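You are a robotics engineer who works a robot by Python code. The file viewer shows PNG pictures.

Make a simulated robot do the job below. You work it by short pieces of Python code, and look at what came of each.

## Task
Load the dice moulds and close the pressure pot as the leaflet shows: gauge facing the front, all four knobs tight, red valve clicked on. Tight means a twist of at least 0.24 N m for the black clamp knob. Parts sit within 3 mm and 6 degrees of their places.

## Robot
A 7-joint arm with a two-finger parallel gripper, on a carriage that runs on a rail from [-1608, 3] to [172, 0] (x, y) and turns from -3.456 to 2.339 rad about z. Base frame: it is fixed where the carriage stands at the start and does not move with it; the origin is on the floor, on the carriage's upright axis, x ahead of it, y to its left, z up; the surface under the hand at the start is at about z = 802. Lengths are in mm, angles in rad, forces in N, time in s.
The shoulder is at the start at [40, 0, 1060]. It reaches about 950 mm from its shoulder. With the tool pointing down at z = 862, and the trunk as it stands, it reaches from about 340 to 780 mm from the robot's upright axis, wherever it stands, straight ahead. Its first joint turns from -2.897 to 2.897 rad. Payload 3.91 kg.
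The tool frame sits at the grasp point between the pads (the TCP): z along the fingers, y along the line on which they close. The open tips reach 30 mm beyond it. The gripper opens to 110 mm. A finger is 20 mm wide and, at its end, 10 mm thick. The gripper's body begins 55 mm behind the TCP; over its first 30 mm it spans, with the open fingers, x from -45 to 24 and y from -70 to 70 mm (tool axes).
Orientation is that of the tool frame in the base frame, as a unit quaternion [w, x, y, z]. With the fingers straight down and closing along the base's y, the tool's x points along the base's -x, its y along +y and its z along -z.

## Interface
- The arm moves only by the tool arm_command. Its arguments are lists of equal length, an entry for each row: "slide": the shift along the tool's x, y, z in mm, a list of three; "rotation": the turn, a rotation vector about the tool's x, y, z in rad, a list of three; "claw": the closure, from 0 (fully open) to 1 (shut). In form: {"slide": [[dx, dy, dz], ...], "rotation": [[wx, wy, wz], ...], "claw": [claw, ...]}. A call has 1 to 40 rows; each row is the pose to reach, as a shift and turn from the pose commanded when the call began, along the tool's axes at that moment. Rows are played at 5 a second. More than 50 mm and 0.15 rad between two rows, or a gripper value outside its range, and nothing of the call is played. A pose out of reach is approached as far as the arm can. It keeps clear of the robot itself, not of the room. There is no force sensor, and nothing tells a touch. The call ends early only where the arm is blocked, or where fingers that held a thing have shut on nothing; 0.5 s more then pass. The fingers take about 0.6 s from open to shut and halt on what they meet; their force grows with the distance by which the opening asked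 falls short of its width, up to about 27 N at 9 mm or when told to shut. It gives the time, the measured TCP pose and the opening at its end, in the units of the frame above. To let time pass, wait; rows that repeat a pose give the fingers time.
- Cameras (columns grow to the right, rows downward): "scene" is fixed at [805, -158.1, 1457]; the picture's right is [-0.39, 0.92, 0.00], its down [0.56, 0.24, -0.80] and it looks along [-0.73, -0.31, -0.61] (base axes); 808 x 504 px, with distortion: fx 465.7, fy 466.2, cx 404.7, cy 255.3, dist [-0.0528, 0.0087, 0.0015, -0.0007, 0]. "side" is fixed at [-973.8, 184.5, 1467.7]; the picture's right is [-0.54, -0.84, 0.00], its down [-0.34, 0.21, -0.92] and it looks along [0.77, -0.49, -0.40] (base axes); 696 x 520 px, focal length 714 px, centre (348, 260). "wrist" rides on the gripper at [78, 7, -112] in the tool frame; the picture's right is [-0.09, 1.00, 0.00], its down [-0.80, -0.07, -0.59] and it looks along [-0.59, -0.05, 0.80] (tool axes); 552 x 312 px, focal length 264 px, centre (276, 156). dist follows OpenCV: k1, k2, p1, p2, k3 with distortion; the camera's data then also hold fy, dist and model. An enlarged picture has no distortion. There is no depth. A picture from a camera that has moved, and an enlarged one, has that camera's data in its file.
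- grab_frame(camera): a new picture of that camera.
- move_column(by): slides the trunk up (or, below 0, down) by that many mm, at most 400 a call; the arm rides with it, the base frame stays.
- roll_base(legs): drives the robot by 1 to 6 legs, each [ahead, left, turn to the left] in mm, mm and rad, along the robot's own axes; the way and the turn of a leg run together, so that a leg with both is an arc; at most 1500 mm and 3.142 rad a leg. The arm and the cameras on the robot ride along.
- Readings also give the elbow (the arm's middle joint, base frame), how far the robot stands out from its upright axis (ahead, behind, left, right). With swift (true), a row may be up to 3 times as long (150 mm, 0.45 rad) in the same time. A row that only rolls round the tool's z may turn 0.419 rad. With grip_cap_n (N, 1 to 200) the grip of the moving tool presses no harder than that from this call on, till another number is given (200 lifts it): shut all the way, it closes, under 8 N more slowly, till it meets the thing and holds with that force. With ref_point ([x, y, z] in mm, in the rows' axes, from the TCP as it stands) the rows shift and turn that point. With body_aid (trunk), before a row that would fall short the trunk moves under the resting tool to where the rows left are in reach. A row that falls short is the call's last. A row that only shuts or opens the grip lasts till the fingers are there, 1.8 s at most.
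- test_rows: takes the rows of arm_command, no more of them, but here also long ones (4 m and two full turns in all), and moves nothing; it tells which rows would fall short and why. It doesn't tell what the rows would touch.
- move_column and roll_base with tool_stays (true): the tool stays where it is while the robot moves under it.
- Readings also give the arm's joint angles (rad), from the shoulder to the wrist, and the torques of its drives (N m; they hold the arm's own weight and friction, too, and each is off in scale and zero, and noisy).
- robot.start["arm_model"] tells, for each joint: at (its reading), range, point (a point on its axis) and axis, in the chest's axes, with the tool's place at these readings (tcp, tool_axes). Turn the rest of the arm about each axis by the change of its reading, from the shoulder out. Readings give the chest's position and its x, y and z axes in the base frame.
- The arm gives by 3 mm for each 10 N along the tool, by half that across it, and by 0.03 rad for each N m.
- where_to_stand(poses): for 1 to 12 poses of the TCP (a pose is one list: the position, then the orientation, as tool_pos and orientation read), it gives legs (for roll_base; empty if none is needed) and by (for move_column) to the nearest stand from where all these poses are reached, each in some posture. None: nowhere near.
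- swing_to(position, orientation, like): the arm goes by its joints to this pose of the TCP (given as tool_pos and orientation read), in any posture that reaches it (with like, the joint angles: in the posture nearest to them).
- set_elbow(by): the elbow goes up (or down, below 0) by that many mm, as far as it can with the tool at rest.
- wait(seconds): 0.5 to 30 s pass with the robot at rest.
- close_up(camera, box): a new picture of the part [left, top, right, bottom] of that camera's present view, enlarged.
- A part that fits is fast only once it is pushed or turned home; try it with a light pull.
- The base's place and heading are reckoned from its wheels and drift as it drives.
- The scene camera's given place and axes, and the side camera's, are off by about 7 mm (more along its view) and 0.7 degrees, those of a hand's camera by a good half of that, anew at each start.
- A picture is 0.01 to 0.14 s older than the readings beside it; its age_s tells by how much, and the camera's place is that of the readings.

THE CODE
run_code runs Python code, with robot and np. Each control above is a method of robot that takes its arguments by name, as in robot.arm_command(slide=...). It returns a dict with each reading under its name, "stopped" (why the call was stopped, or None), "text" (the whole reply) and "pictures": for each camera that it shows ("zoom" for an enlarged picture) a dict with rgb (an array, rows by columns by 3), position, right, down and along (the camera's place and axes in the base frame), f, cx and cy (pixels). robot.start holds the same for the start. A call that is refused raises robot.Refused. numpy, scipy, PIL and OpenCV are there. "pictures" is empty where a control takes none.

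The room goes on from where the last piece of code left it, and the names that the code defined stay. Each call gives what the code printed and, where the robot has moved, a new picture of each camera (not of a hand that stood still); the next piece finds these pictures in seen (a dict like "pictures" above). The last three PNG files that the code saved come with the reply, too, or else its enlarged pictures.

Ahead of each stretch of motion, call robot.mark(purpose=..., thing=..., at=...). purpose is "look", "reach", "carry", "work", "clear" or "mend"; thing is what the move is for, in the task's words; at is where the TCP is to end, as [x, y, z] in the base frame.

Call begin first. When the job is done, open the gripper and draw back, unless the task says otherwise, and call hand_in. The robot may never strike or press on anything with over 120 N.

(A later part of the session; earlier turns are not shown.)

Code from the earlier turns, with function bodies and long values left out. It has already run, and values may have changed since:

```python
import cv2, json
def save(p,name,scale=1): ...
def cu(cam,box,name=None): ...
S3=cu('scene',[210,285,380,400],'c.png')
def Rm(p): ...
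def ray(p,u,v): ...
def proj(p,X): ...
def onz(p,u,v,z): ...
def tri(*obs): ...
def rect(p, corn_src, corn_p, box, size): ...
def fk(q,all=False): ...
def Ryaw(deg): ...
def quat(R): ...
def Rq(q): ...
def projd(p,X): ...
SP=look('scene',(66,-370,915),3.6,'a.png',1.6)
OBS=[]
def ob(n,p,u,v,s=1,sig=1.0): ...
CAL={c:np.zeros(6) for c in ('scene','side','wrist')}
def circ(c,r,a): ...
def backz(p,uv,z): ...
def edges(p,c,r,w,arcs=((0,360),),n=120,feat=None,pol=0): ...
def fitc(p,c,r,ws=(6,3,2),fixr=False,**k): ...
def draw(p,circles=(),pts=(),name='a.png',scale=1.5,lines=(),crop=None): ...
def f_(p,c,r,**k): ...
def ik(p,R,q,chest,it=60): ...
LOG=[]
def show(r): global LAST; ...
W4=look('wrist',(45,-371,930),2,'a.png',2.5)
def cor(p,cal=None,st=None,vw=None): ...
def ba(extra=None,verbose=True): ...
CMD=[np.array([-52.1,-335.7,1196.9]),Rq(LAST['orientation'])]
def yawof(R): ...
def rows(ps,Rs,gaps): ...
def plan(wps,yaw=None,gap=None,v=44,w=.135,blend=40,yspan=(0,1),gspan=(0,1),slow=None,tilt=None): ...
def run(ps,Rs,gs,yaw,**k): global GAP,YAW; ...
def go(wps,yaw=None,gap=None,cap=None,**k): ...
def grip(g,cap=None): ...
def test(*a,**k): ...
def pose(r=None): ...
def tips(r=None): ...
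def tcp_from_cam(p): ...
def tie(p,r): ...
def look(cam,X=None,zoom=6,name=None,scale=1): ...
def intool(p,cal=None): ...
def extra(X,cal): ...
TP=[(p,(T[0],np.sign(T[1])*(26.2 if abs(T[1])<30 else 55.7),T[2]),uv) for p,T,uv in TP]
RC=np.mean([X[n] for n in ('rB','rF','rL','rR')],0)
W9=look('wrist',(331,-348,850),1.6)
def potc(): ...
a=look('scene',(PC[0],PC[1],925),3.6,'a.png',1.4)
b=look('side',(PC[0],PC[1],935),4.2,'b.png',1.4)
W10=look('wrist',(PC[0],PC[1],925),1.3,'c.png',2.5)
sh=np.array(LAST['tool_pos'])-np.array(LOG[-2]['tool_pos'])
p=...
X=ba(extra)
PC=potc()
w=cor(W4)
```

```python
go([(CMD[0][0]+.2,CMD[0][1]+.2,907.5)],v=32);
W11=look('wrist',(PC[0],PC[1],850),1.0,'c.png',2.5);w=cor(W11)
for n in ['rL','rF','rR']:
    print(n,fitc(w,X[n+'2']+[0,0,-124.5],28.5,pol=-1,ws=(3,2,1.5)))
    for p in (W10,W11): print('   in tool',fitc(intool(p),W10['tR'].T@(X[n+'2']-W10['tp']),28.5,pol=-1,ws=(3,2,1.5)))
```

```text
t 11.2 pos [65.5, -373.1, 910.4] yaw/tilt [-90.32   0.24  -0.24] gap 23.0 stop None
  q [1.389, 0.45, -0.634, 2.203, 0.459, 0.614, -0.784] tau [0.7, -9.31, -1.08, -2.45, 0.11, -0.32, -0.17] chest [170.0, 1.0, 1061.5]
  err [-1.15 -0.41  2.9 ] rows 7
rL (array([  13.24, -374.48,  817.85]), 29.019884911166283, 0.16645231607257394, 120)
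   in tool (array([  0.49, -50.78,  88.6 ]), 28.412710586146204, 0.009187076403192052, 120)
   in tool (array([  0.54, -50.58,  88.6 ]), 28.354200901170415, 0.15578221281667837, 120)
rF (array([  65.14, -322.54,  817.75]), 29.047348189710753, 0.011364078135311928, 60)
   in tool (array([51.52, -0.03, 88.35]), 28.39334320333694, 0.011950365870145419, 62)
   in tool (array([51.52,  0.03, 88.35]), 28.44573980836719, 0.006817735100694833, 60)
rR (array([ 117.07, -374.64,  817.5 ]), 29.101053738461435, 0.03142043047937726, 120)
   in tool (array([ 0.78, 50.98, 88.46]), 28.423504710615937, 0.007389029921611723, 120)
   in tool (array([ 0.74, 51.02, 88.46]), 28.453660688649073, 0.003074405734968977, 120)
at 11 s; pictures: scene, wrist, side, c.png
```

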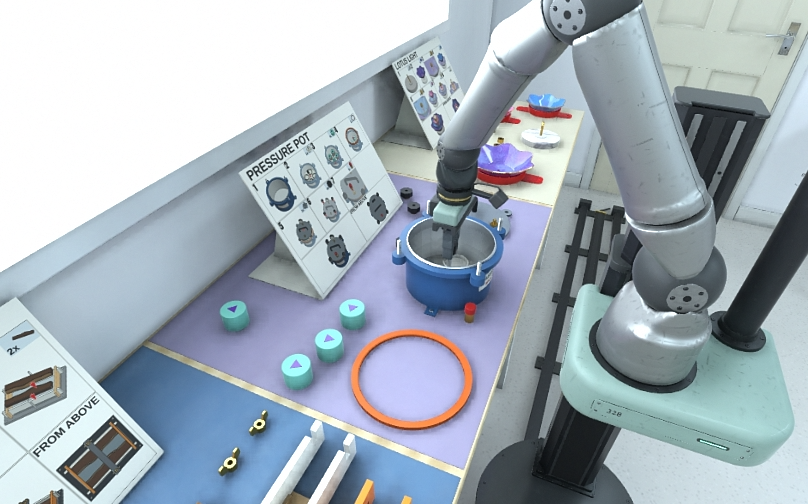

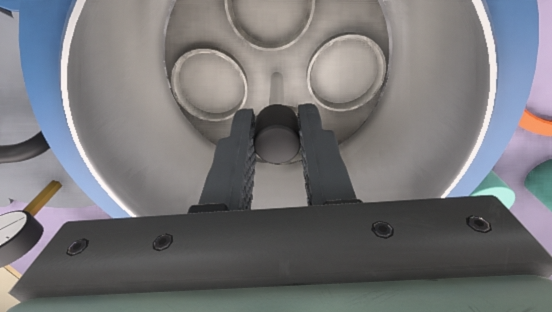

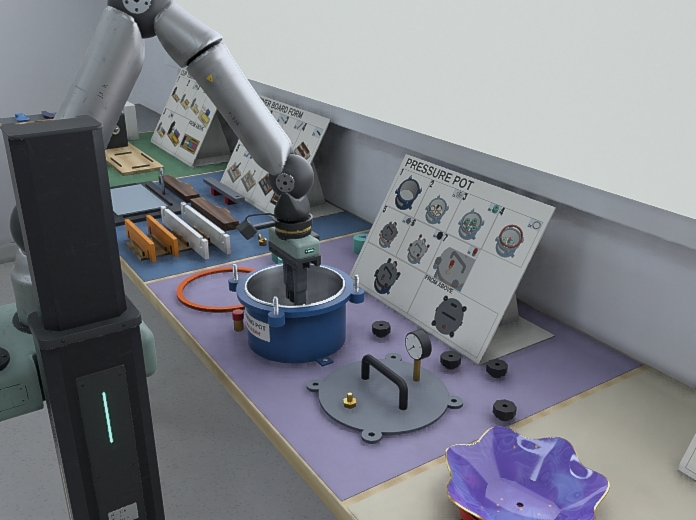

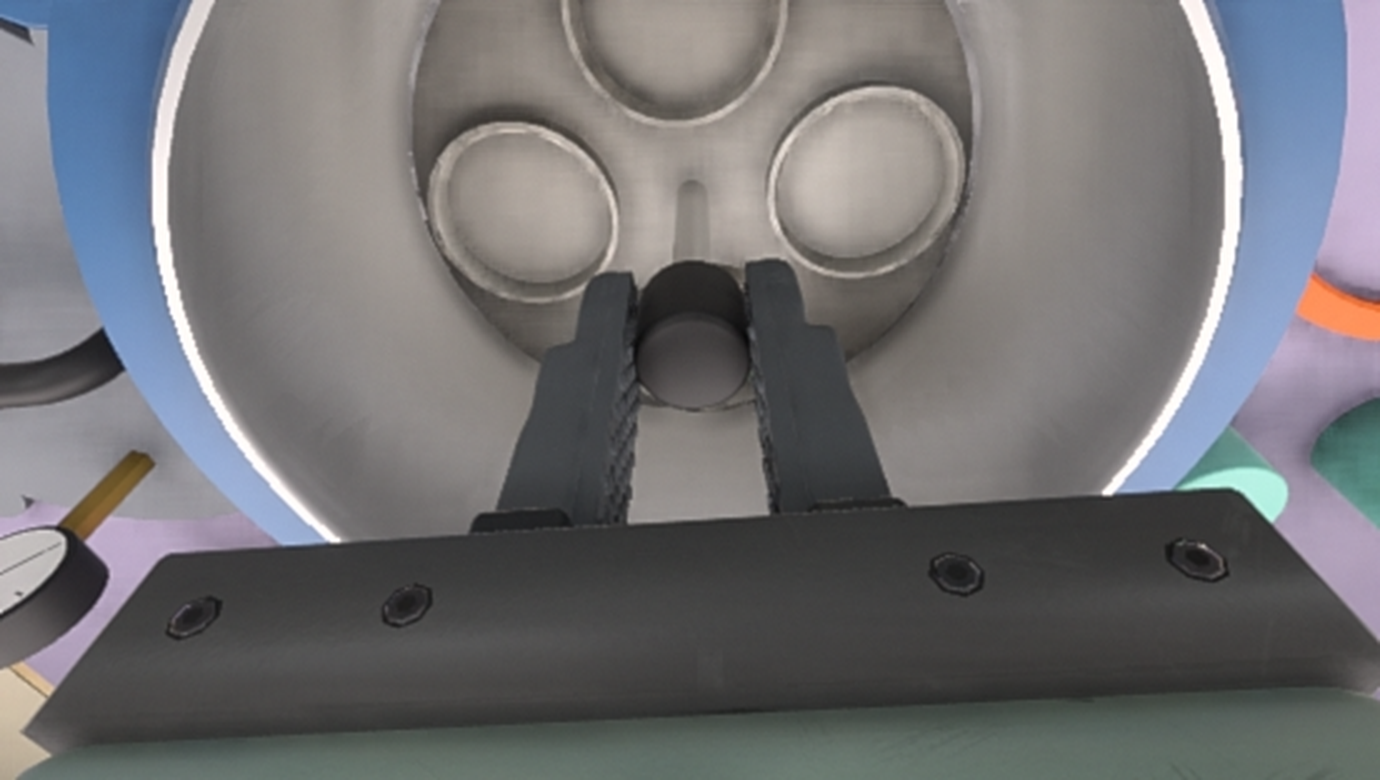

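```python
sc=look('scene',(460,-800,803),4);sc0=cor(sc)
RING={k:W11['tp']+W11['tR']@np.array(t) for k,t in dict(L=(.5,-50.8,88.5),F=(51.5,0,88.5),R=(.75,51,88.5),B=(-50.3,.2,88.5)).items()};print(RING)
s3=cor(S3);MZ=839.3
MO=[fitc(s3,onz(s3,u,v,MZ),24.3)[0] for u,v in [(411,348),(555,233),(658,98),(134,104)]];print(MO, onz(s3,133.7,104,840),'table back edge',onz(s3,0,29,803))
robot.mark(purpose='clear',thing='mould rack',at=[66,-372,995])
grip(42)
m=X['m3']
robot.mark(purpose='reach',thing='dice mould',at=[m[0],m[1],856])
go([(66.6,-372.7,1005),(m[0],m[1],1005),(m[0],m[1],895)],-52.8,70,yspan=(.2,.8),gspan=(.25,.7),blend=45);
def see_mould(m,name='a.png'):
    p=look('wrist',(m[0],m[1],MZ),2);w=cor(p)
    o=fitc(w,(m[0],m[1],MZ),24.2,ws=(8,4,2));print('mould',o,'rel',o[0]-LAST['tool_pos'])
    im=p['rgb'].astype(int);mask=((im[...,2]-im[...,1]>25)&(im[...,0]>im[...,1]+8)).astype(np.uint8)
    n,lab,st,ce=cv2.connectedComponentsWithStats(mask);u=proj(w,o[0]).astype(int);yy,xx=np.nonzero(lab==lab[u[1],u[0]])
    B=backz(w,np.c_[xx,yy]+.5,840);wt=np.linalg.norm(B-w['position'],axis=1)**0*((B-w['position'])@w['along'])**3;c=np.average(B,0,wt)
    zc=(B[:,0]-c[0])+1j*(B[:,1]-c[1]);print('triangle',c,len(xx),np.degrees(np.angle((zc**3*wt).sum()))/3)
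    draw(w,[o[:2]],[c],name,2,tips());return p,c
p,c=see_mould(m)
```

```text
{'L': array([  14.3 , -372.86,  822.13]), 'F': array([  65.28, -322.04,  821.64]), 'R': array([ 116.1 , -372.98,  821.67]), 'B': array([  65.11, -423.84,  822.15])}
[array([ 414.47, -524.89,  839.3 ]), array([ 341.02, -504.49,  839.3 ]), array([ 253.88, -503.79,  839.3 ]), array([ 349.04, -712.26,  839.3 ])] [ 348.61 -712.59  840.  ] table back edge [ 305.15 -839.25  803.  ]
t 11.8 pos [65.5, -371.3, 905.9] yaw/tilt [-90.32   0.32  -0.16] gap 42.0 stop None
  q [1.395, 0.457, -0.627, 2.204, 0.468, 0.604, -0.792] tau [0.28, -13.7, -2.31, -3.68, 0.0, -0.17, -0.11] chest [169.9, 0.7, 1061.1]
  err [-1.15  1.39 -1.6 ] rows 1
t 14.6 pos [252.9, -502.8, 893.3] yaw/tilt [-52.72   0.15  -0.05] gap 70.0 stop None
  q [1.161, 0.641, -0.417, 1.85, 0.368, 0.726, -0.862] tau [0.47, -18.53, -2.23, -4.63, 0.01, -0.13, -0.12] chest [169.9, 0.5, 1061.2]
  err [-0.64  1.11 -1.7 ] rows 12
mould (array([ 253.72, -503.51,  839.3 ]), 23.911363373017057, 0.0819740844558936, 120) rel [  0.82  -0.71 -54.  ]
triangle [ 253.67 -503.6   840.  ] 1486 6.918416609691916
at 15 s; pictures: scene, wrist, side, a.png
```

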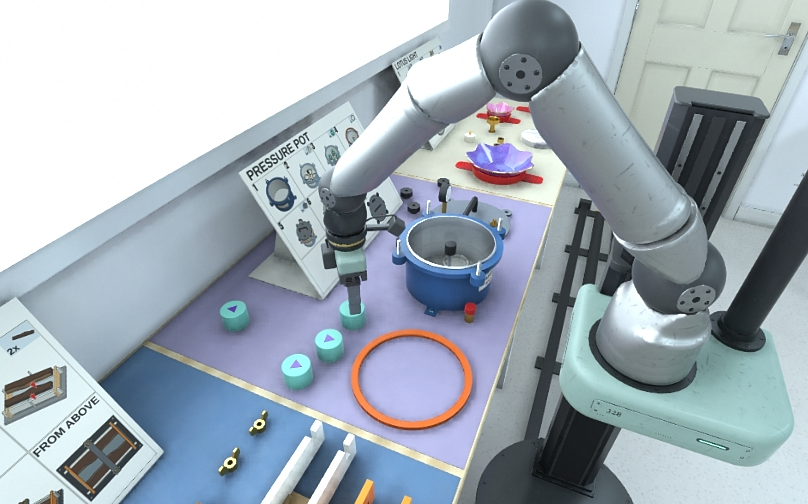

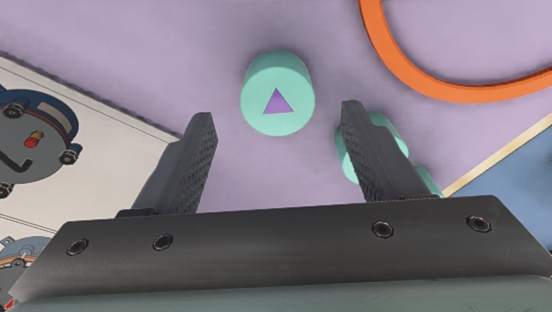

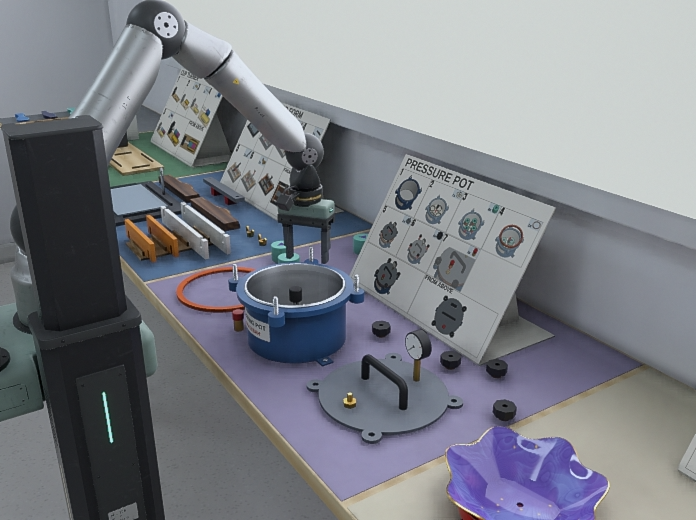

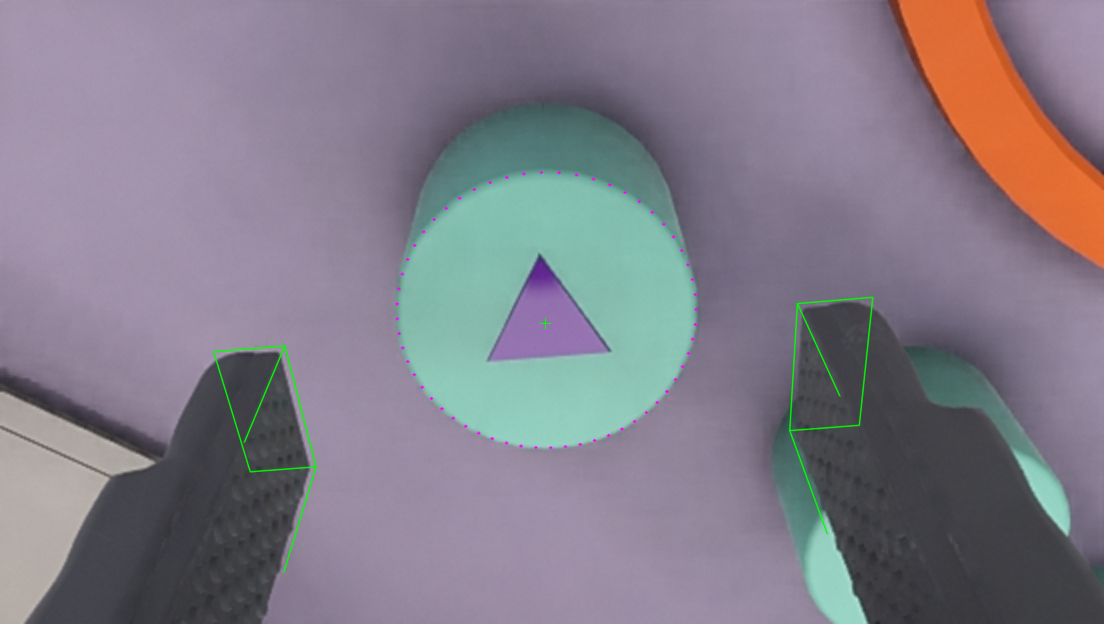

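```python
ob('m3',p,*proj(cor(p),c),sig=.4)
def held_mould():
    p=look('wrist',pose()[0]+[0,0,-15],1.5);w=intool(p)
    o=fitc(w,(0,0,15.7),24,ws=(8,4,2));print('in tool',o);return p,o
go([(c[0]+.5,c[1]-1,856.5)],gap=62)
grip(0,15);ZG=LAST['tool_pos'][2]
p,o=held_mould()
g=RING['B'];off=Ryaw(-90)@np.array([o[0][0],o[0][1],0]);t=g-off+[.8,-.8,0]
robot.mark(purpose='carry',thing='dice mould',at=[t[0],t[1],866])
go([(CMD[0][0],CMD[0][1],1025),(t[0],t[1],1025),(t[0],t[1],888)],-90,yspan=(.2,.7),blend=45);
p=look('wrist',pose()[0]+[0,0,-40],1.5);w=cor(p);cs_=[]
for k in 'LFR': f_(w,RING[k],28.5,pol=-1,ws=(4,2,1.5))
draw(w,cs_+[(RING['B'],28.5)],[],'a.png',2.5);
```

```text
t 15.7 pos [254.1, -504.9, 854.9] yaw/tilt [-52.72   0.15  -0.05] gap 61.0 stop None
  q [1.189, 0.712, -0.377, 1.852, 0.403, 0.653, -0.887] tau [-0.09, -19.66, -2.54, -4.26, -0.07, 0.01, -0.06] chest [169.9, 0.6, 1061.2]
  err [-0.07 -0.3  -1.6 ] rows 3
t 16.8 pos [254.0, -504.9, 855.1] yaw/tilt [-52.72   0.15  -0.05] gap 47.5 stop None
  q [1.189, 0.712, -0.377, 1.852, 0.403, 0.653, -0.888] tau [0.28, -19.23, -2.2, -4.51, -0.03, -0.02, -0.1] chest [169.9, 0.6, 1061.2]
  err [-0.17 -0.3  -1.4 ] rows 1
in tool (array([ 0.61, -0.09, 15.7 ]), 23.87236470197413, 0.0947847547823617, 120)
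t 20.0 pos [64.7, -426.4, 886.5] yaw/tilt [-89.84  -0.16   0.  ] gap 47.5 stop None
  q [1.435, 0.585, -0.562, 2.047, 0.508, 0.648, -0.773] tau [0.65, -15.83, -2.48, -4.16, 0.04, -0.14, -0.14] chest [169.9, 0.6, 1061.2]
  err [-1.3  -1.15 -1.5 ] rows 14
(array([  14.3 , -373.51,  822.13]), 28.20242973027974, 0.016915684481300985, 59)
numpy/_core/fromnumeric.py:3860: RuntimeWarning: Mean of empty slice.
  return _methods._mean(a, axis=axis, dtype=dtype,
numpy/_core/_methods.py:144: RuntimeWarning: invalid value encountered in scalar divide
  ret = ret.dtype.type(ret / rcount)
(array([  65.28, -322.04,  821.64]), 28.5, nan, 0)
(array([ 115.63, -373.59,  821.67]), 28.408508681839837, 0.003814146195294299, 52)
at 20 s; pictures: scene, wrist, side, a.png
```

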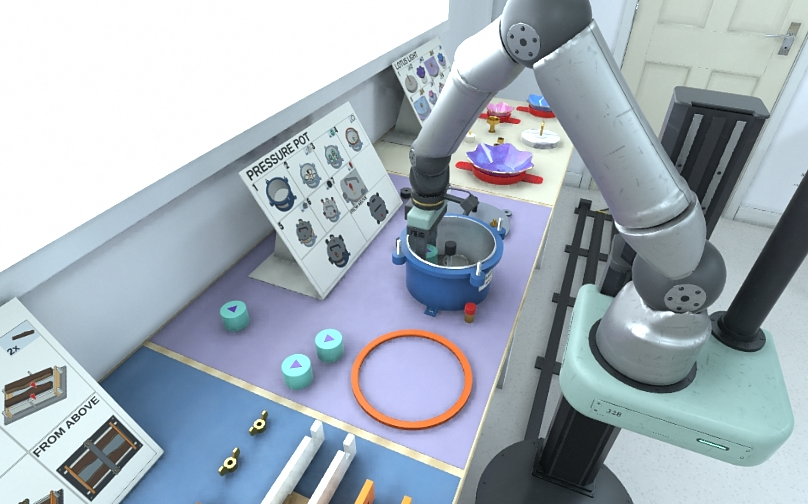

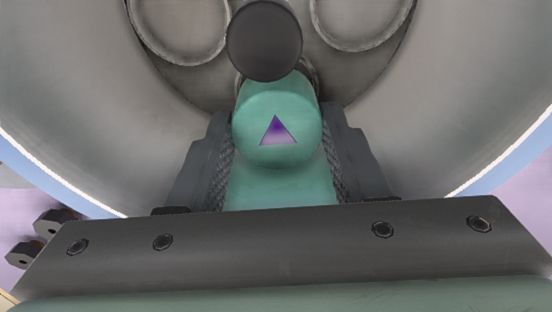

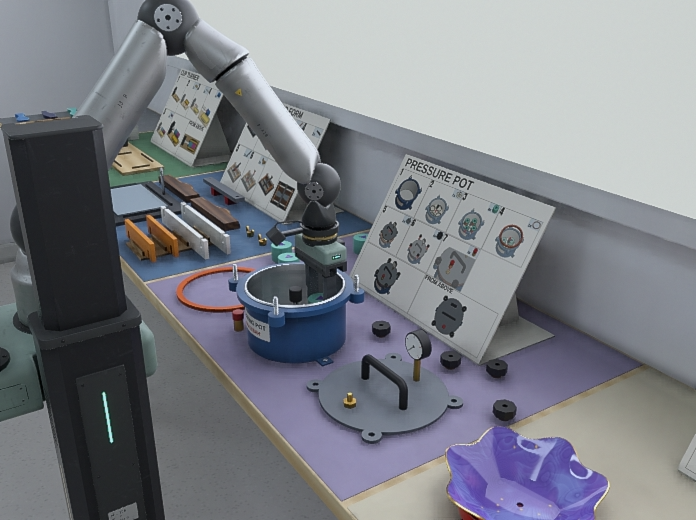

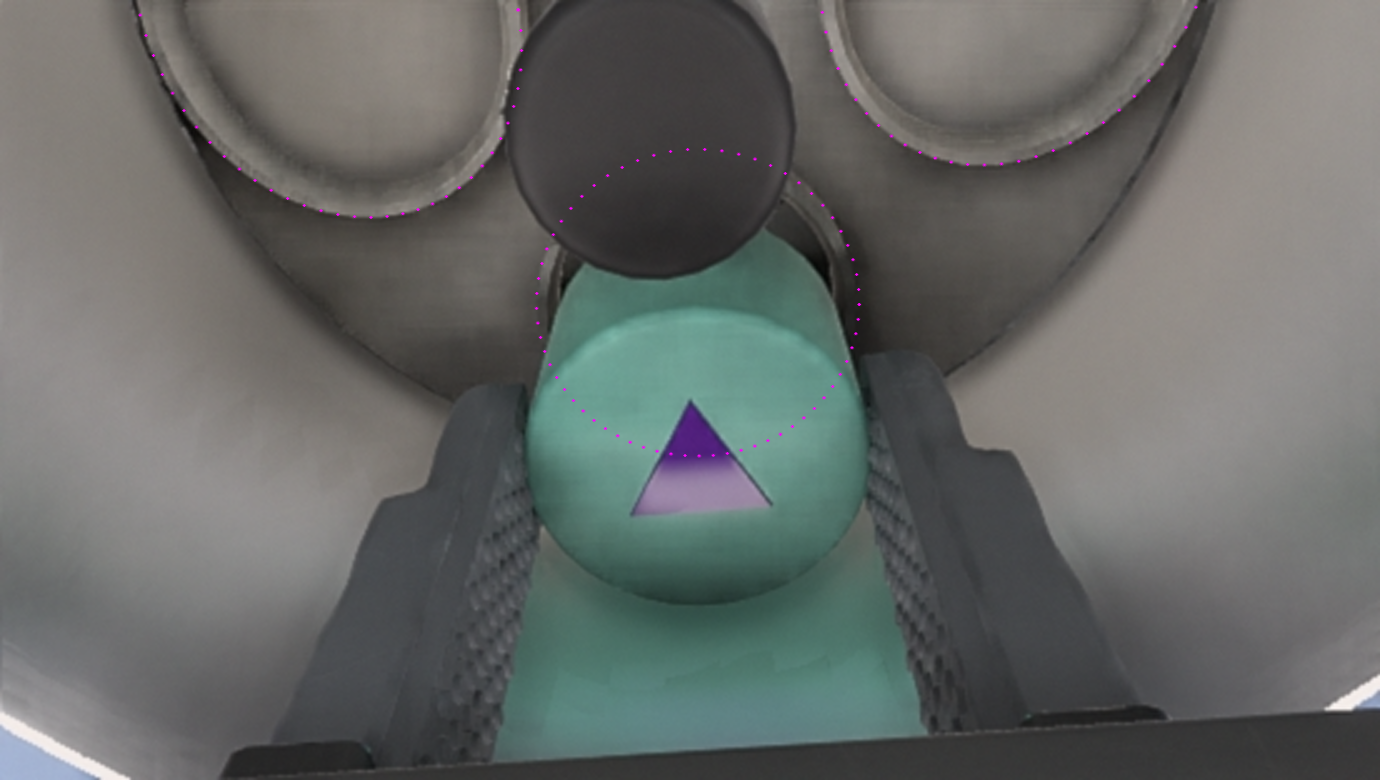

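```python
go([CMD[0]+[.4,1.1,-8],(CMD[0][0]+.4,CMD[0][1]+1.1,866)],v=15);p,o=held_mould()
a=look('side',(66,-420,915),5,'a.png')
```

```text
t 21.0 pos [66.9, -424.0, 865.8] yaw/tilt [-89.68  -0.16   0.  ] gap 47.5 stop None
  q [1.463, 0.621, -0.527, 2.054, 0.541, 0.604, -0.801] tau [0.64, -13.31, -2.23, -2.61, -0.03, -0.34, -0.12] chest [170.0, 0.9, 1061.4]
  err [ 0.5   0.15 -0.2 ] rows 4
in tool (array([ 0.49, -0.03, 15.7 ]), 23.80460342043915, 0.0916177876794304, 100)
at 21 s; pictures: scene, wrist, side, a.png
```

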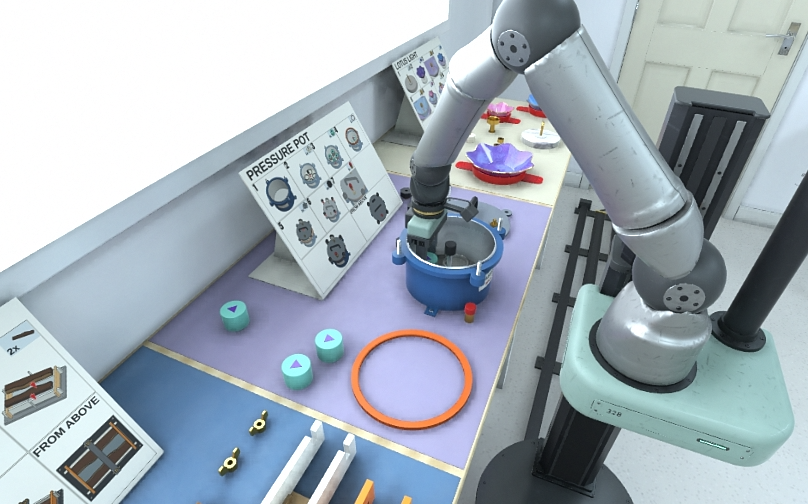

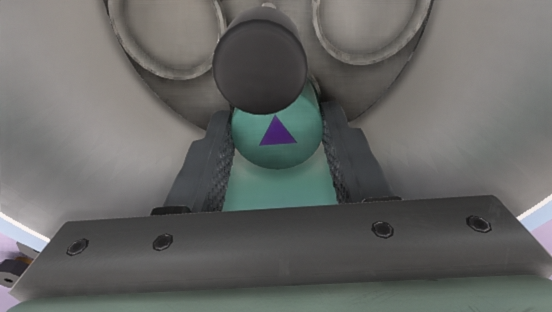

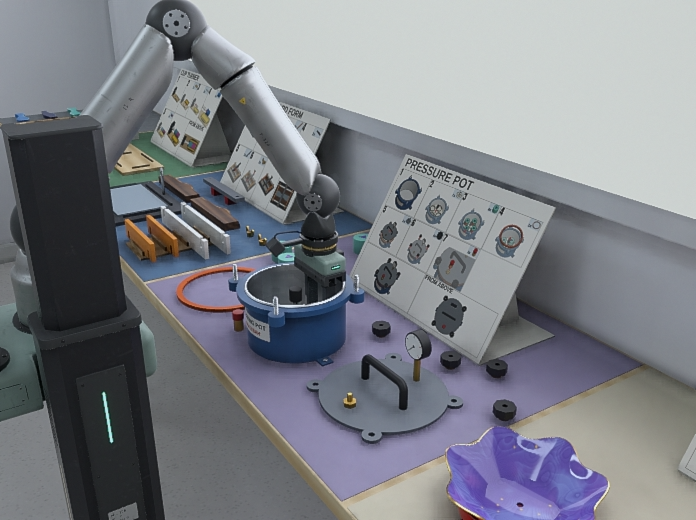

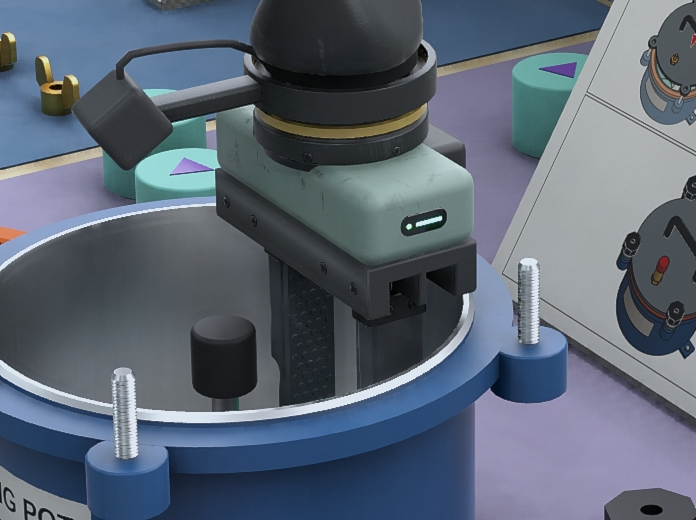

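```python
m=np.array([348.6,-712.6,840])
robot.mark(purpose='clear',thing='dice mould',at=[66,-424,1000])
grip(56)
W=[(CMD[0][0],CMD[0][1],1010),(335,-590,1000),(m[0],m[1],925),(m[0],m[1],895)]
test(W,-128.8,70,yspan=(.25,.8),gspan=(.3,.7),blend=50)
```

```text
t 21.7 pos [66.6, -424.0, 864.8] yaw/tilt [-90.32  -0.     0.16] gap 56.7 stop None
  q [1.463, 0.627, -0.525, 2.054, 0.548, 0.6, -0.796] tau [-0.17, -16.84, -2.89, -3.91, -0.11, 0.04, -0.06] chest [169.9, 0.6, 1061.1]
  err [ 0.2   0.15 -1.2 ] rows 1
17 every row is in reach
at 22 s; pictures: scene, wrist, side
```

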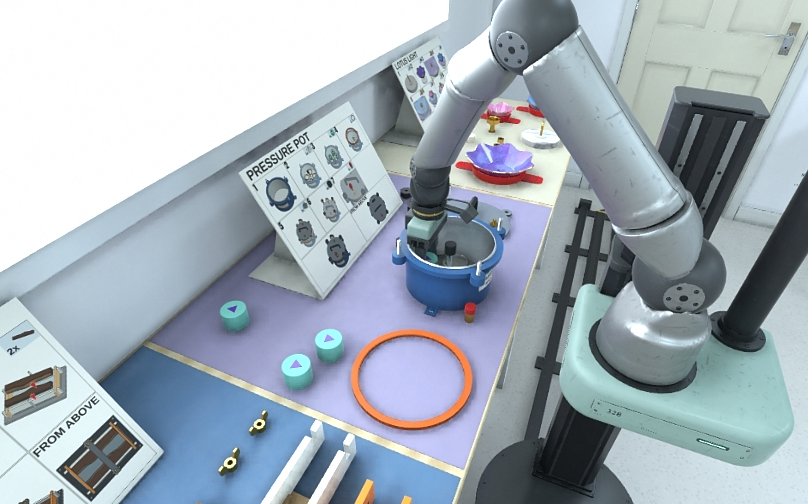

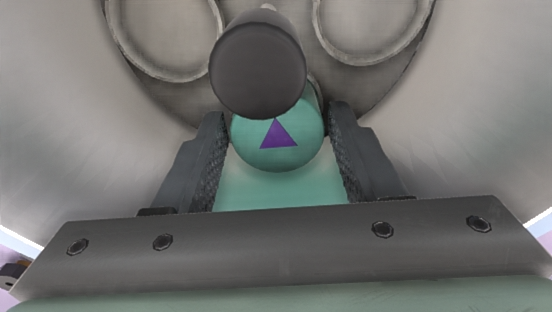

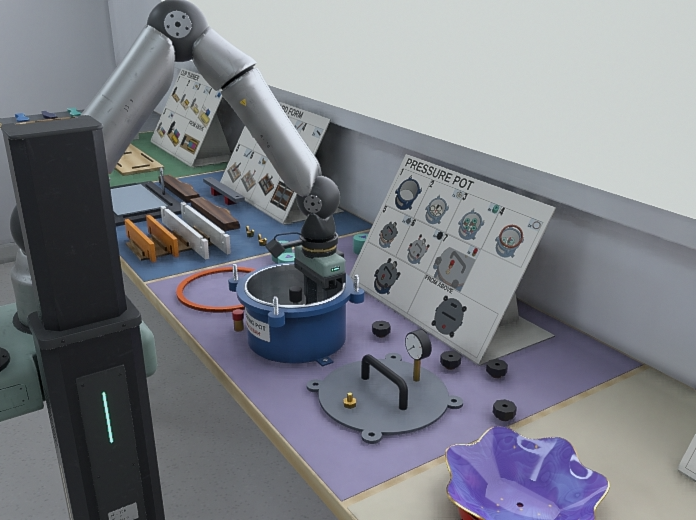

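```python
robot.mark(purpose='reach',thing='dice mould',at=[m[0],m[1],856])
go(W,-128.8,70,yspan=(.25,.8),gspan=(.3,.7),blend=50);
p,c=see_mould(m)
```

```text
t 26.1 pos [346.7, -713.8, 892.9] yaw/tilt [-128.66    0.31   -0.15] gap 68.5 stop None
  q [1.199, 1.265, -0.627, 0.63, 0.607, 1.354, 0.684] tau [0.34, -27.27, -3.08, -6.02, 0.0, -0.01, -0.13] chest [169.8, 0.5, 1061.4]
  err [-1.9 -1.2 -2.1] rows 17
mould (array([ 349.16, -712.89,  839.3 ]), 24.053967979597523, 0.08709486027966484, 120) rel [  2.46   0.91 -53.6 ]
triangle [ 349.13 -713.04  840.  ] 1545 51.557427259752814
at 26 s; pictures: scene, wrist, side, a.png
```

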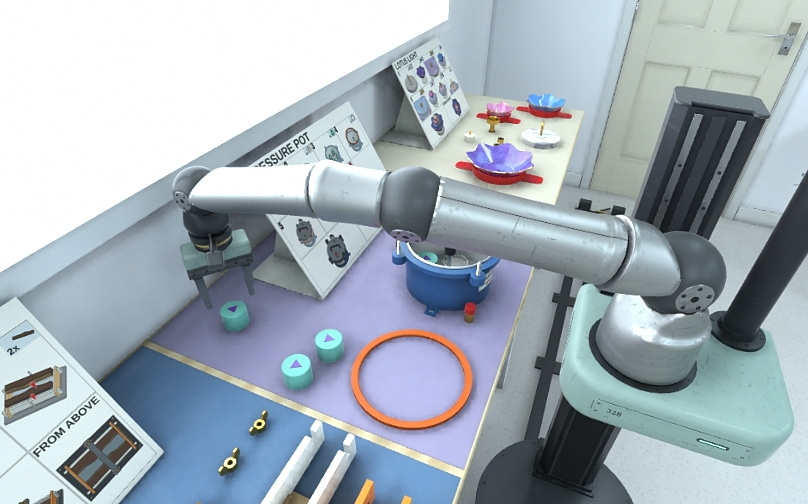

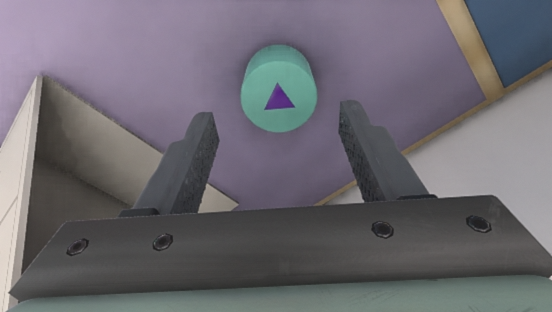

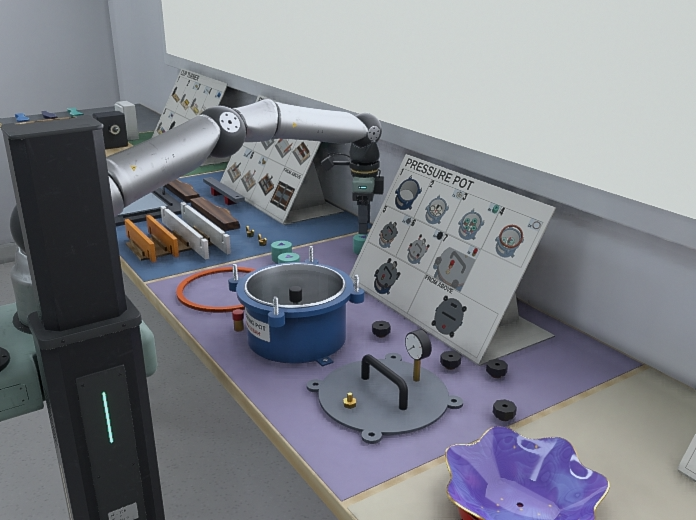

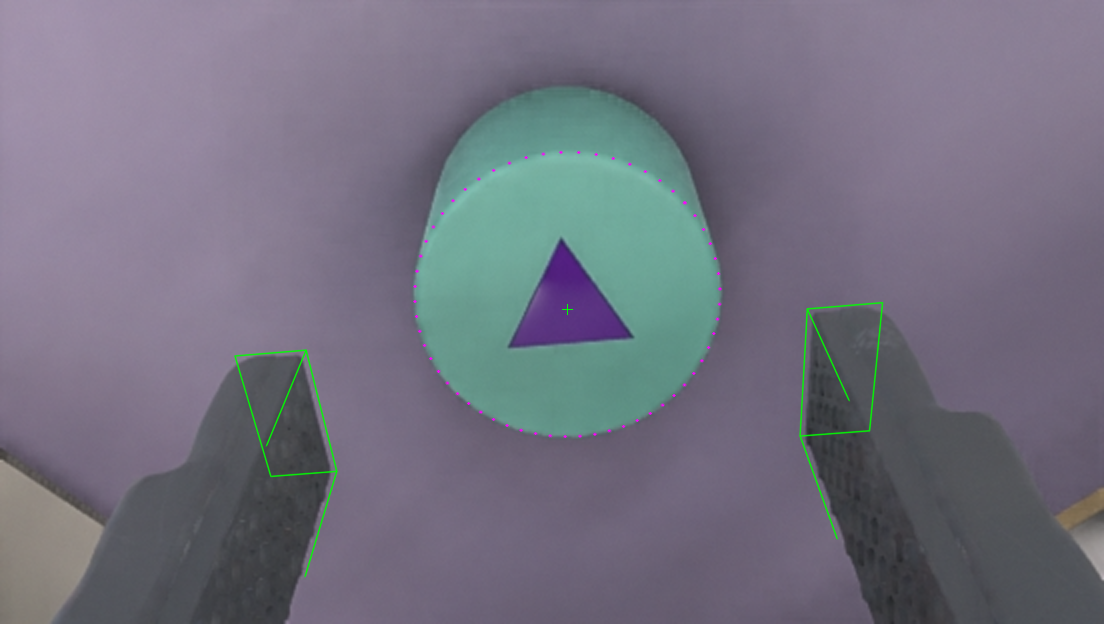

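```python
ob('m4',p,*proj(cor(p),c),sig=.4);ob('m4',S3,133.7,104)
go([(c[0]+.5,c[1]+.5,857)],gap=62)
grip(0,15);ZG=LAST['tool_pos'][2]
p,o=held_mould()
g=RING['F'];off=Ryaw(-90)@np.array([o[0][0],o[0][1],0]);t=g-off+[.8,-.3,0]
robot.mark(purpose='carry',thing='dice mould',at=[t[0],t[1],866])
go([(CMD[0][0],CMD[0][1],905),(300,-570,1025),(t[0],t[1],1025),(t[0],t[1],888)],-90,yspan=(.15,.7),blend=45);
print('mould at',pose()[0]+pose()[1]@[o[0][0],o[0][1],50],g)
p=look('wrist',pose()[0]+[0,0,-40],1.5);w=cor(p);cs_=[]
for k in 'LR': f_(w,RING[k],28.5,pol=-1,ws=(4,2,1.5))
draw(w,cs_+[(RING['F'],28.5)],[],'a.png',2.5);
```

```text
t 27.1 pos [348.4, -711.4, 855.4] yaw/tilt [-128.66    0.31   -0.15] gap 63.6 stop None
  q [1.194, 1.304, -0.613, 0.66, 0.611, 1.29, 0.677] tau [0.59, -27.61, -3.22, -6.08, -0.01, -0.03, -0.09] chest [169.9, 0.5, 1061.4]
  err [-1.23  1.14 -1.6 ] rows 3
t 28.3 pos [348.6, -711.5, 855.7] yaw/tilt [-128.66    0.31   -0.15] gap 47.4 stop None
  q [1.194, 1.304, -0.613, 0.658, 0.611, 1.29, 0.677] tau [0.35, -27.27, -3.43, -6.05, -0.05, 0.04, -0.08] chest [169.9, 0.6, 1061.4]
  err [-1.03  1.04 -1.3 ] rows 1
in tool (array([ 0.67, -0.06, 15.7 ]), 23.853370739043534, 0.11962972416194084, 120)
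t 32.6 pos [65.0, -321.7, 886.3] yaw/tilt [-90.    -0.08  -0.08] gap 47.4 stop None
  q [1.421, 0.433, -0.641, 2.351, 0.552, 0.503, -0.941] tau [0.69, -11.5, -1.92, -3.36, 0.04, -0.15, -0.14] chest [169.9, 0.6, 1061.2]
  err [-1.14  1.32 -1.7 ] rows 19
mould at [  65.01 -321.1   836.3 ] [  65.28 -322.04  821.64]
(array([  15.5 , -369.81,  822.13]), 28.240498579573334, 0.07544242843620452, 71)
(array([ 116.55, -370.05,  821.67]), 28.26392876061996, 0.08665176276761066, 72)
at 33 s; pictures: scene, wrist, side, a.png
```

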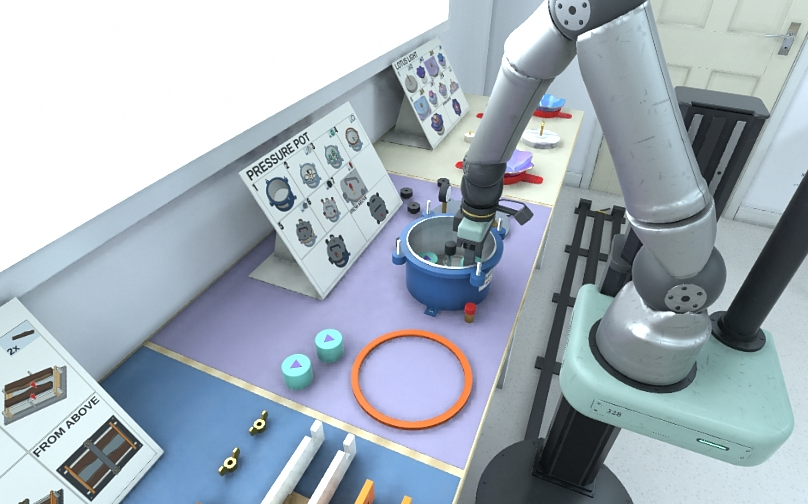

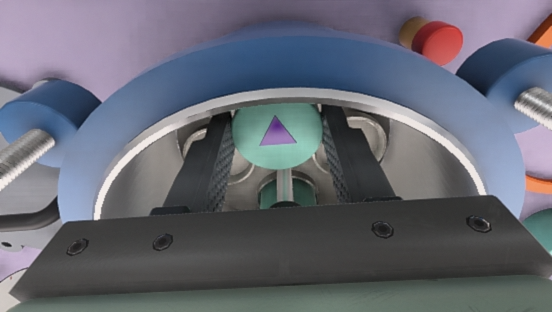

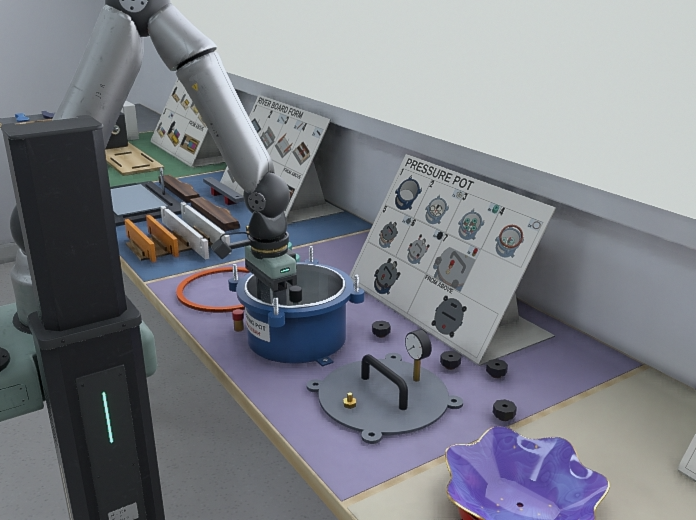

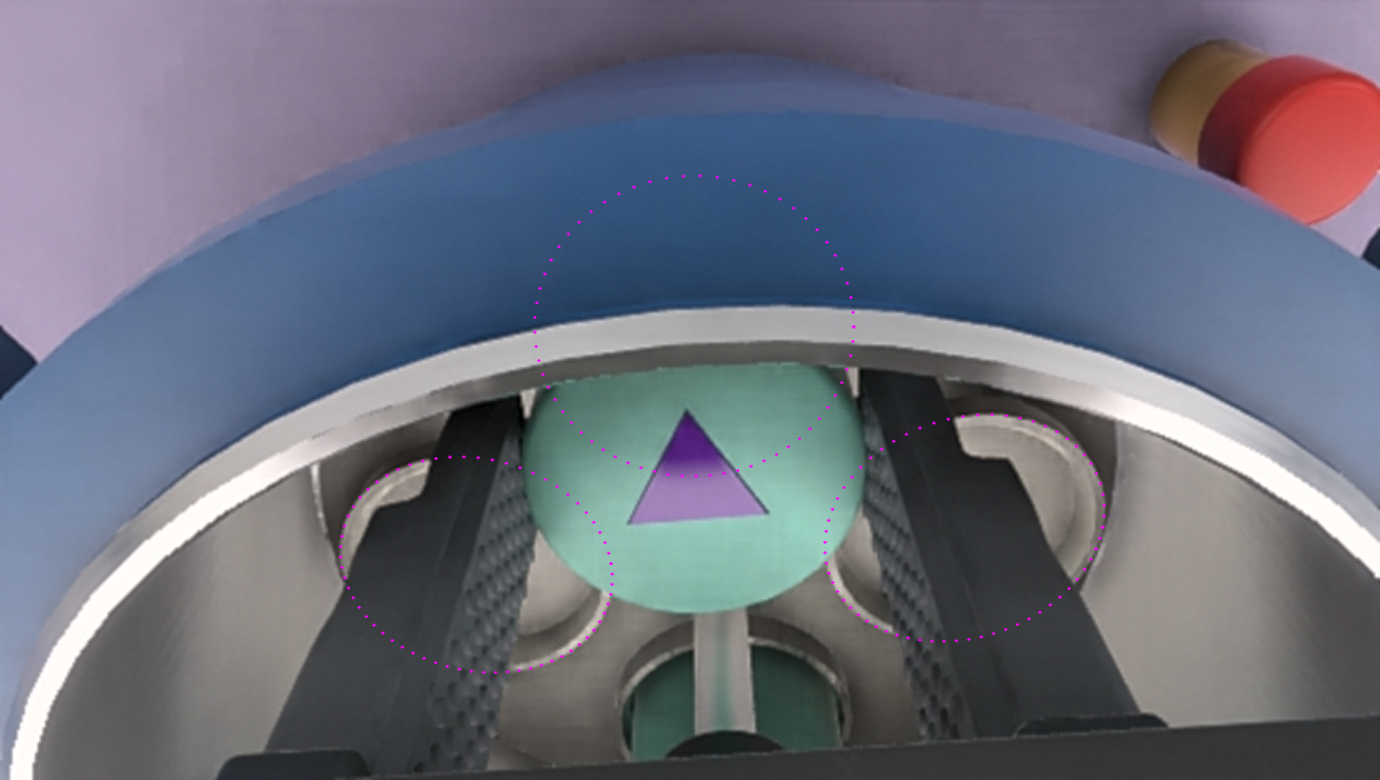

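```python
go([(CMD[0][0]-.2,CMD[0][1]+.4,866.5)],v=15);p,o=held_mould()
```

```text
t 33.7 pos [64.5, -323.0, 867.9] yaw/tilt [-90.     0.    -0.16] gap 47.4 stop None
  q [1.478, 0.476, -0.576, 2.354, 0.616, 0.45, -1.0] tau [1.07, -10.58, -2.12, -1.16, -0.19, -0.28, -0.09] chest [170.1, 0.7, 1061.4]
  err [-1.44 -0.38  1.4 ] rows 4
in tool (array([ 1.26, -0.03, 15.7 ]), 24.496269987269773, 0.14115338059436056, 71)
at 34 s; pictures: scene, wrist, side, 106_zoom.png
```

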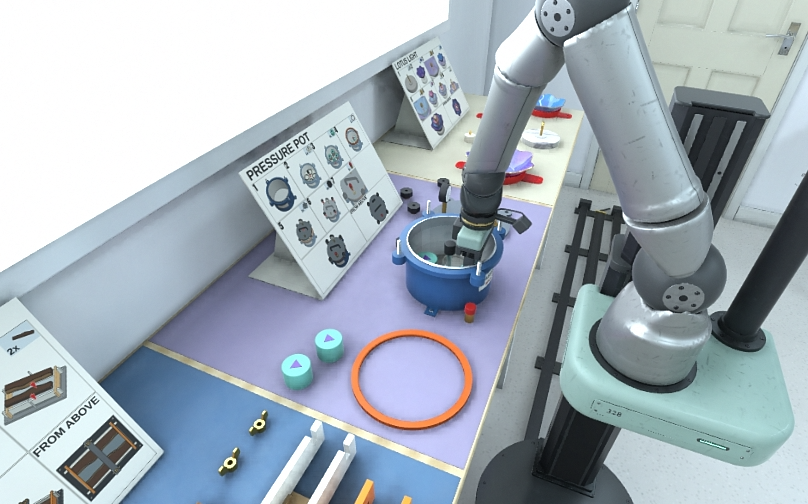

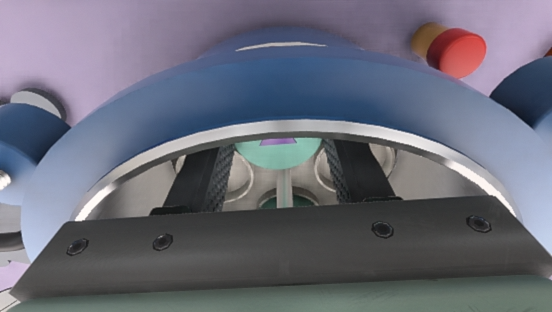

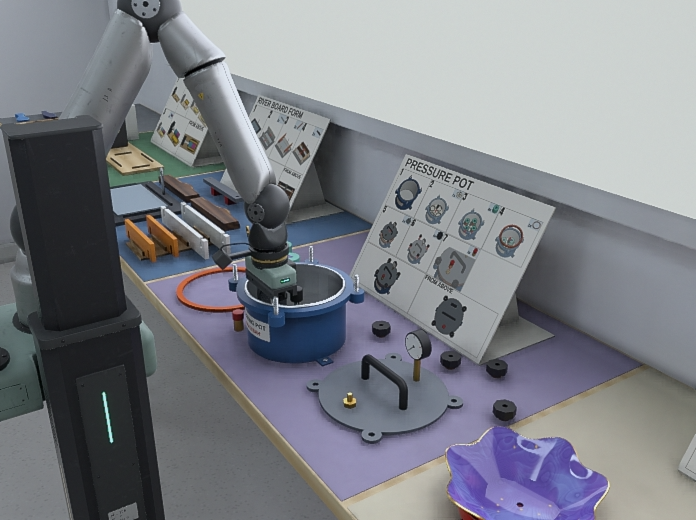

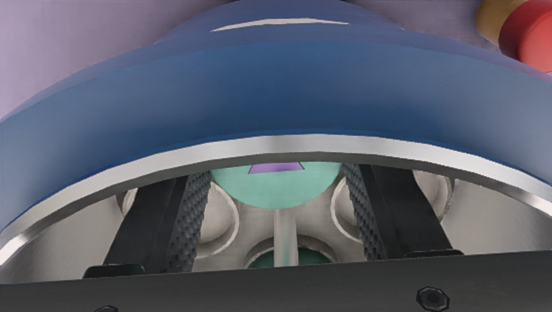

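```python
robot.mark(purpose='clear',thing='dice mould',at=[66,-322,1000])
grip(56)
m=X['m2']
robot.mark(purpose='reach',thing='dice mould',at=[m[0],m[1],856])
go([(CMD[0][0],CMD[0][1],1010),(m[0],m[1],1000),(m[0]+.5,m[1]-.5,856.5)],12.6,66,yspan=(.22,.85),gspan=(.3,.7),blend=50);
p,c=see_mould(m)
```

```text
t 34.6 pos [65.6, -321.8, 865.3] yaw/tilt [-90.16   0.08  -0.08] gap 55.8 stop None
  q [1.478, 0.48, -0.576, 2.354, 0.616, 0.449, -0.997] tau [-0.03, -13.09, -2.24, -2.95, -0.08, -0.01, -0.07] chest [169.9, 0.7, 1061.2]
  err [-0.34  0.82 -1.2 ] rows 1
t 39.3 pos [341.2, -504.1, 854.5] yaw/tilt [12.86  0.24  0.09] gap 65.7 stop None
  q [1.117, 0.721, -0.26, 1.794, 0.274, 0.663, -1.759] tau [0.52, -20.34, -2.02, -4.41, -0.08, -0.13, -0.08] chest [170.1, 0.7, 1061.5]
  err [ 0.06  1.01 -2.  ] rows 21
mould (array([ 341.89, -505.1 ,  839.3 ]), 24.069757064180386, 0.07685008674707206, 120) rel [  0.69  -1.   -15.2 ]
triangle [ 342.04 -505.03  840.  ] 2121 -16.591408380400832
at 39 s; pictures: scene, wrist, side, a.png
```

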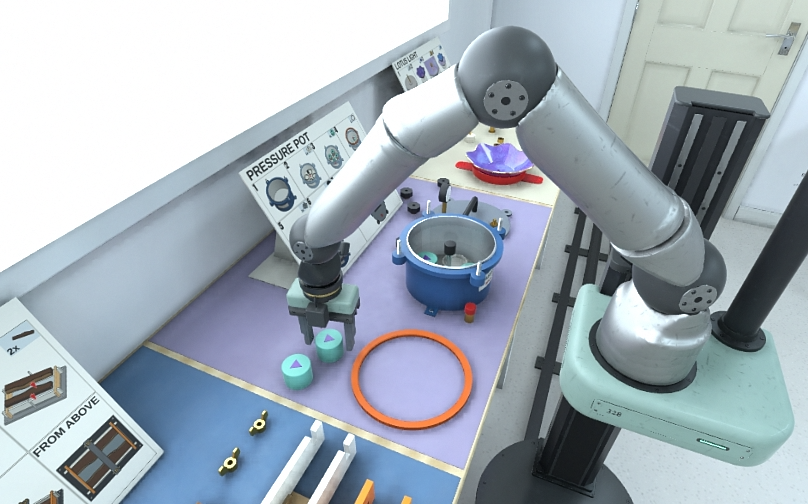

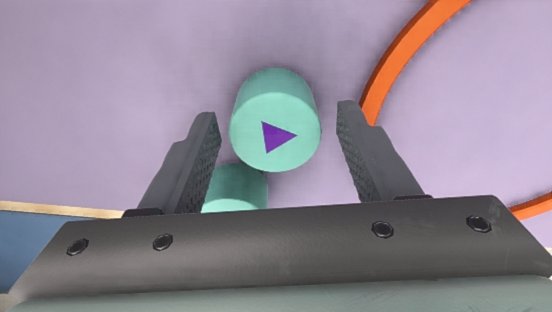

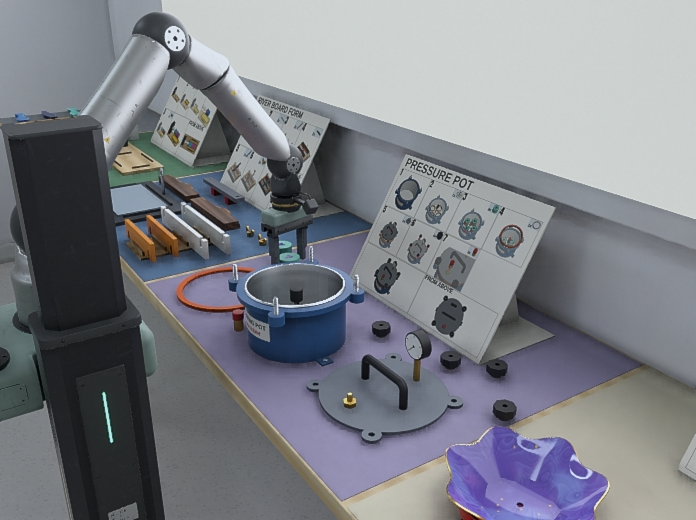

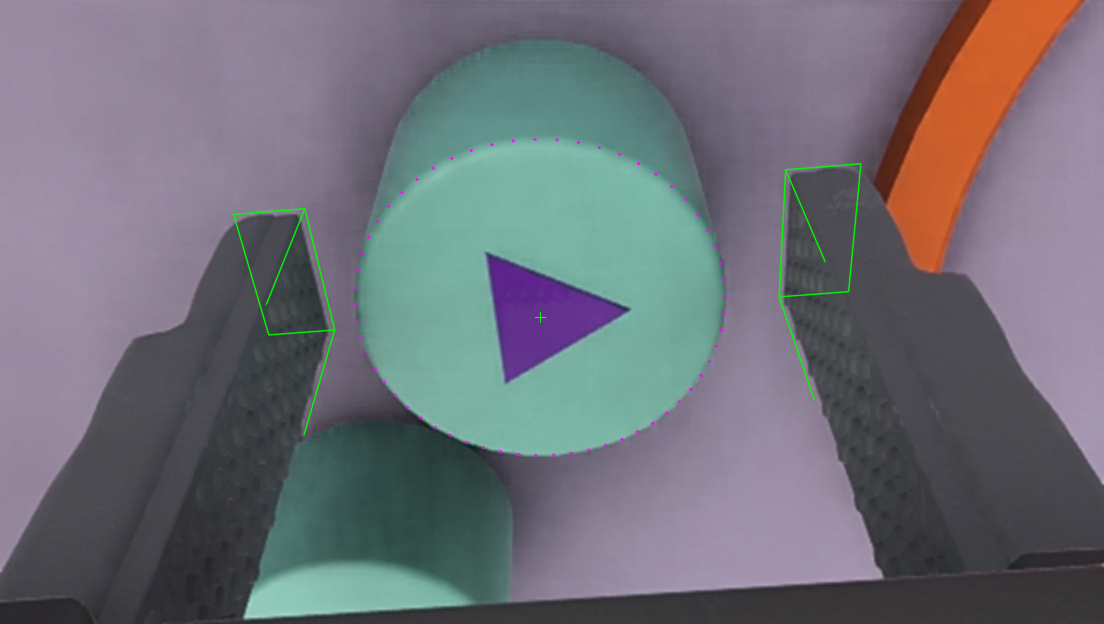

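```python
ob('m2',p,*proj(cor(p),c),sig=.4)
grip(0,15);p,o=held_mould()
a=look('scene',(66,-372,870),7);b=look('side',(66,-372,900),10)
cs_=[];f_(cor(a),RING['L'],28.5,pol=-1,ws=(4,2,1.5));f_(cor(a),RING['B']+[0,0,28],24.2,ws=(6,3,1.5),arcs=((100,280),))
K=np.array([65.5,-372.3,905.6])
draw(cor(a),cs_+[(K-[0,0,2],12),(K-[0,0,20],12),(RING['F']+[0,0,28.5],24.2)],[K],'a.png',1.4);draw(cor(b),[(K-[0,0,2],12),(K-[0,0,20],12)],[K],'b.png',1.4);
```

```text
t 40.5 pos [341.0, -504.4, 854.6] yaw/tilt [12.63  0.24  0.09] gap 47.6 stop None
  q [1.117, 0.721, -0.26, 1.794, 0.274, 0.663, -1.758] tau [0.18, -19.59, -1.67, -4.94, -0.09, 0.06, -0.07] chest [169.9, 0.6, 1061.4]
  err [-0.14  0.71 -1.9 ] rows 1
in tool (array([-1.12, -0.04, 15.7 ]), 24.089503189440364, 0.1437064556072407, 120)
(array([  14.71, -373.49,  822.13]), 28.368530691230905, 0.0849010566048527, 95)
(array([  64.83, -424.85,  850.15]), 24.18999594836401, 0.07625456651754092, 55)
at 41 s; pictures: scene, wrist, side, a.png, b.png
```

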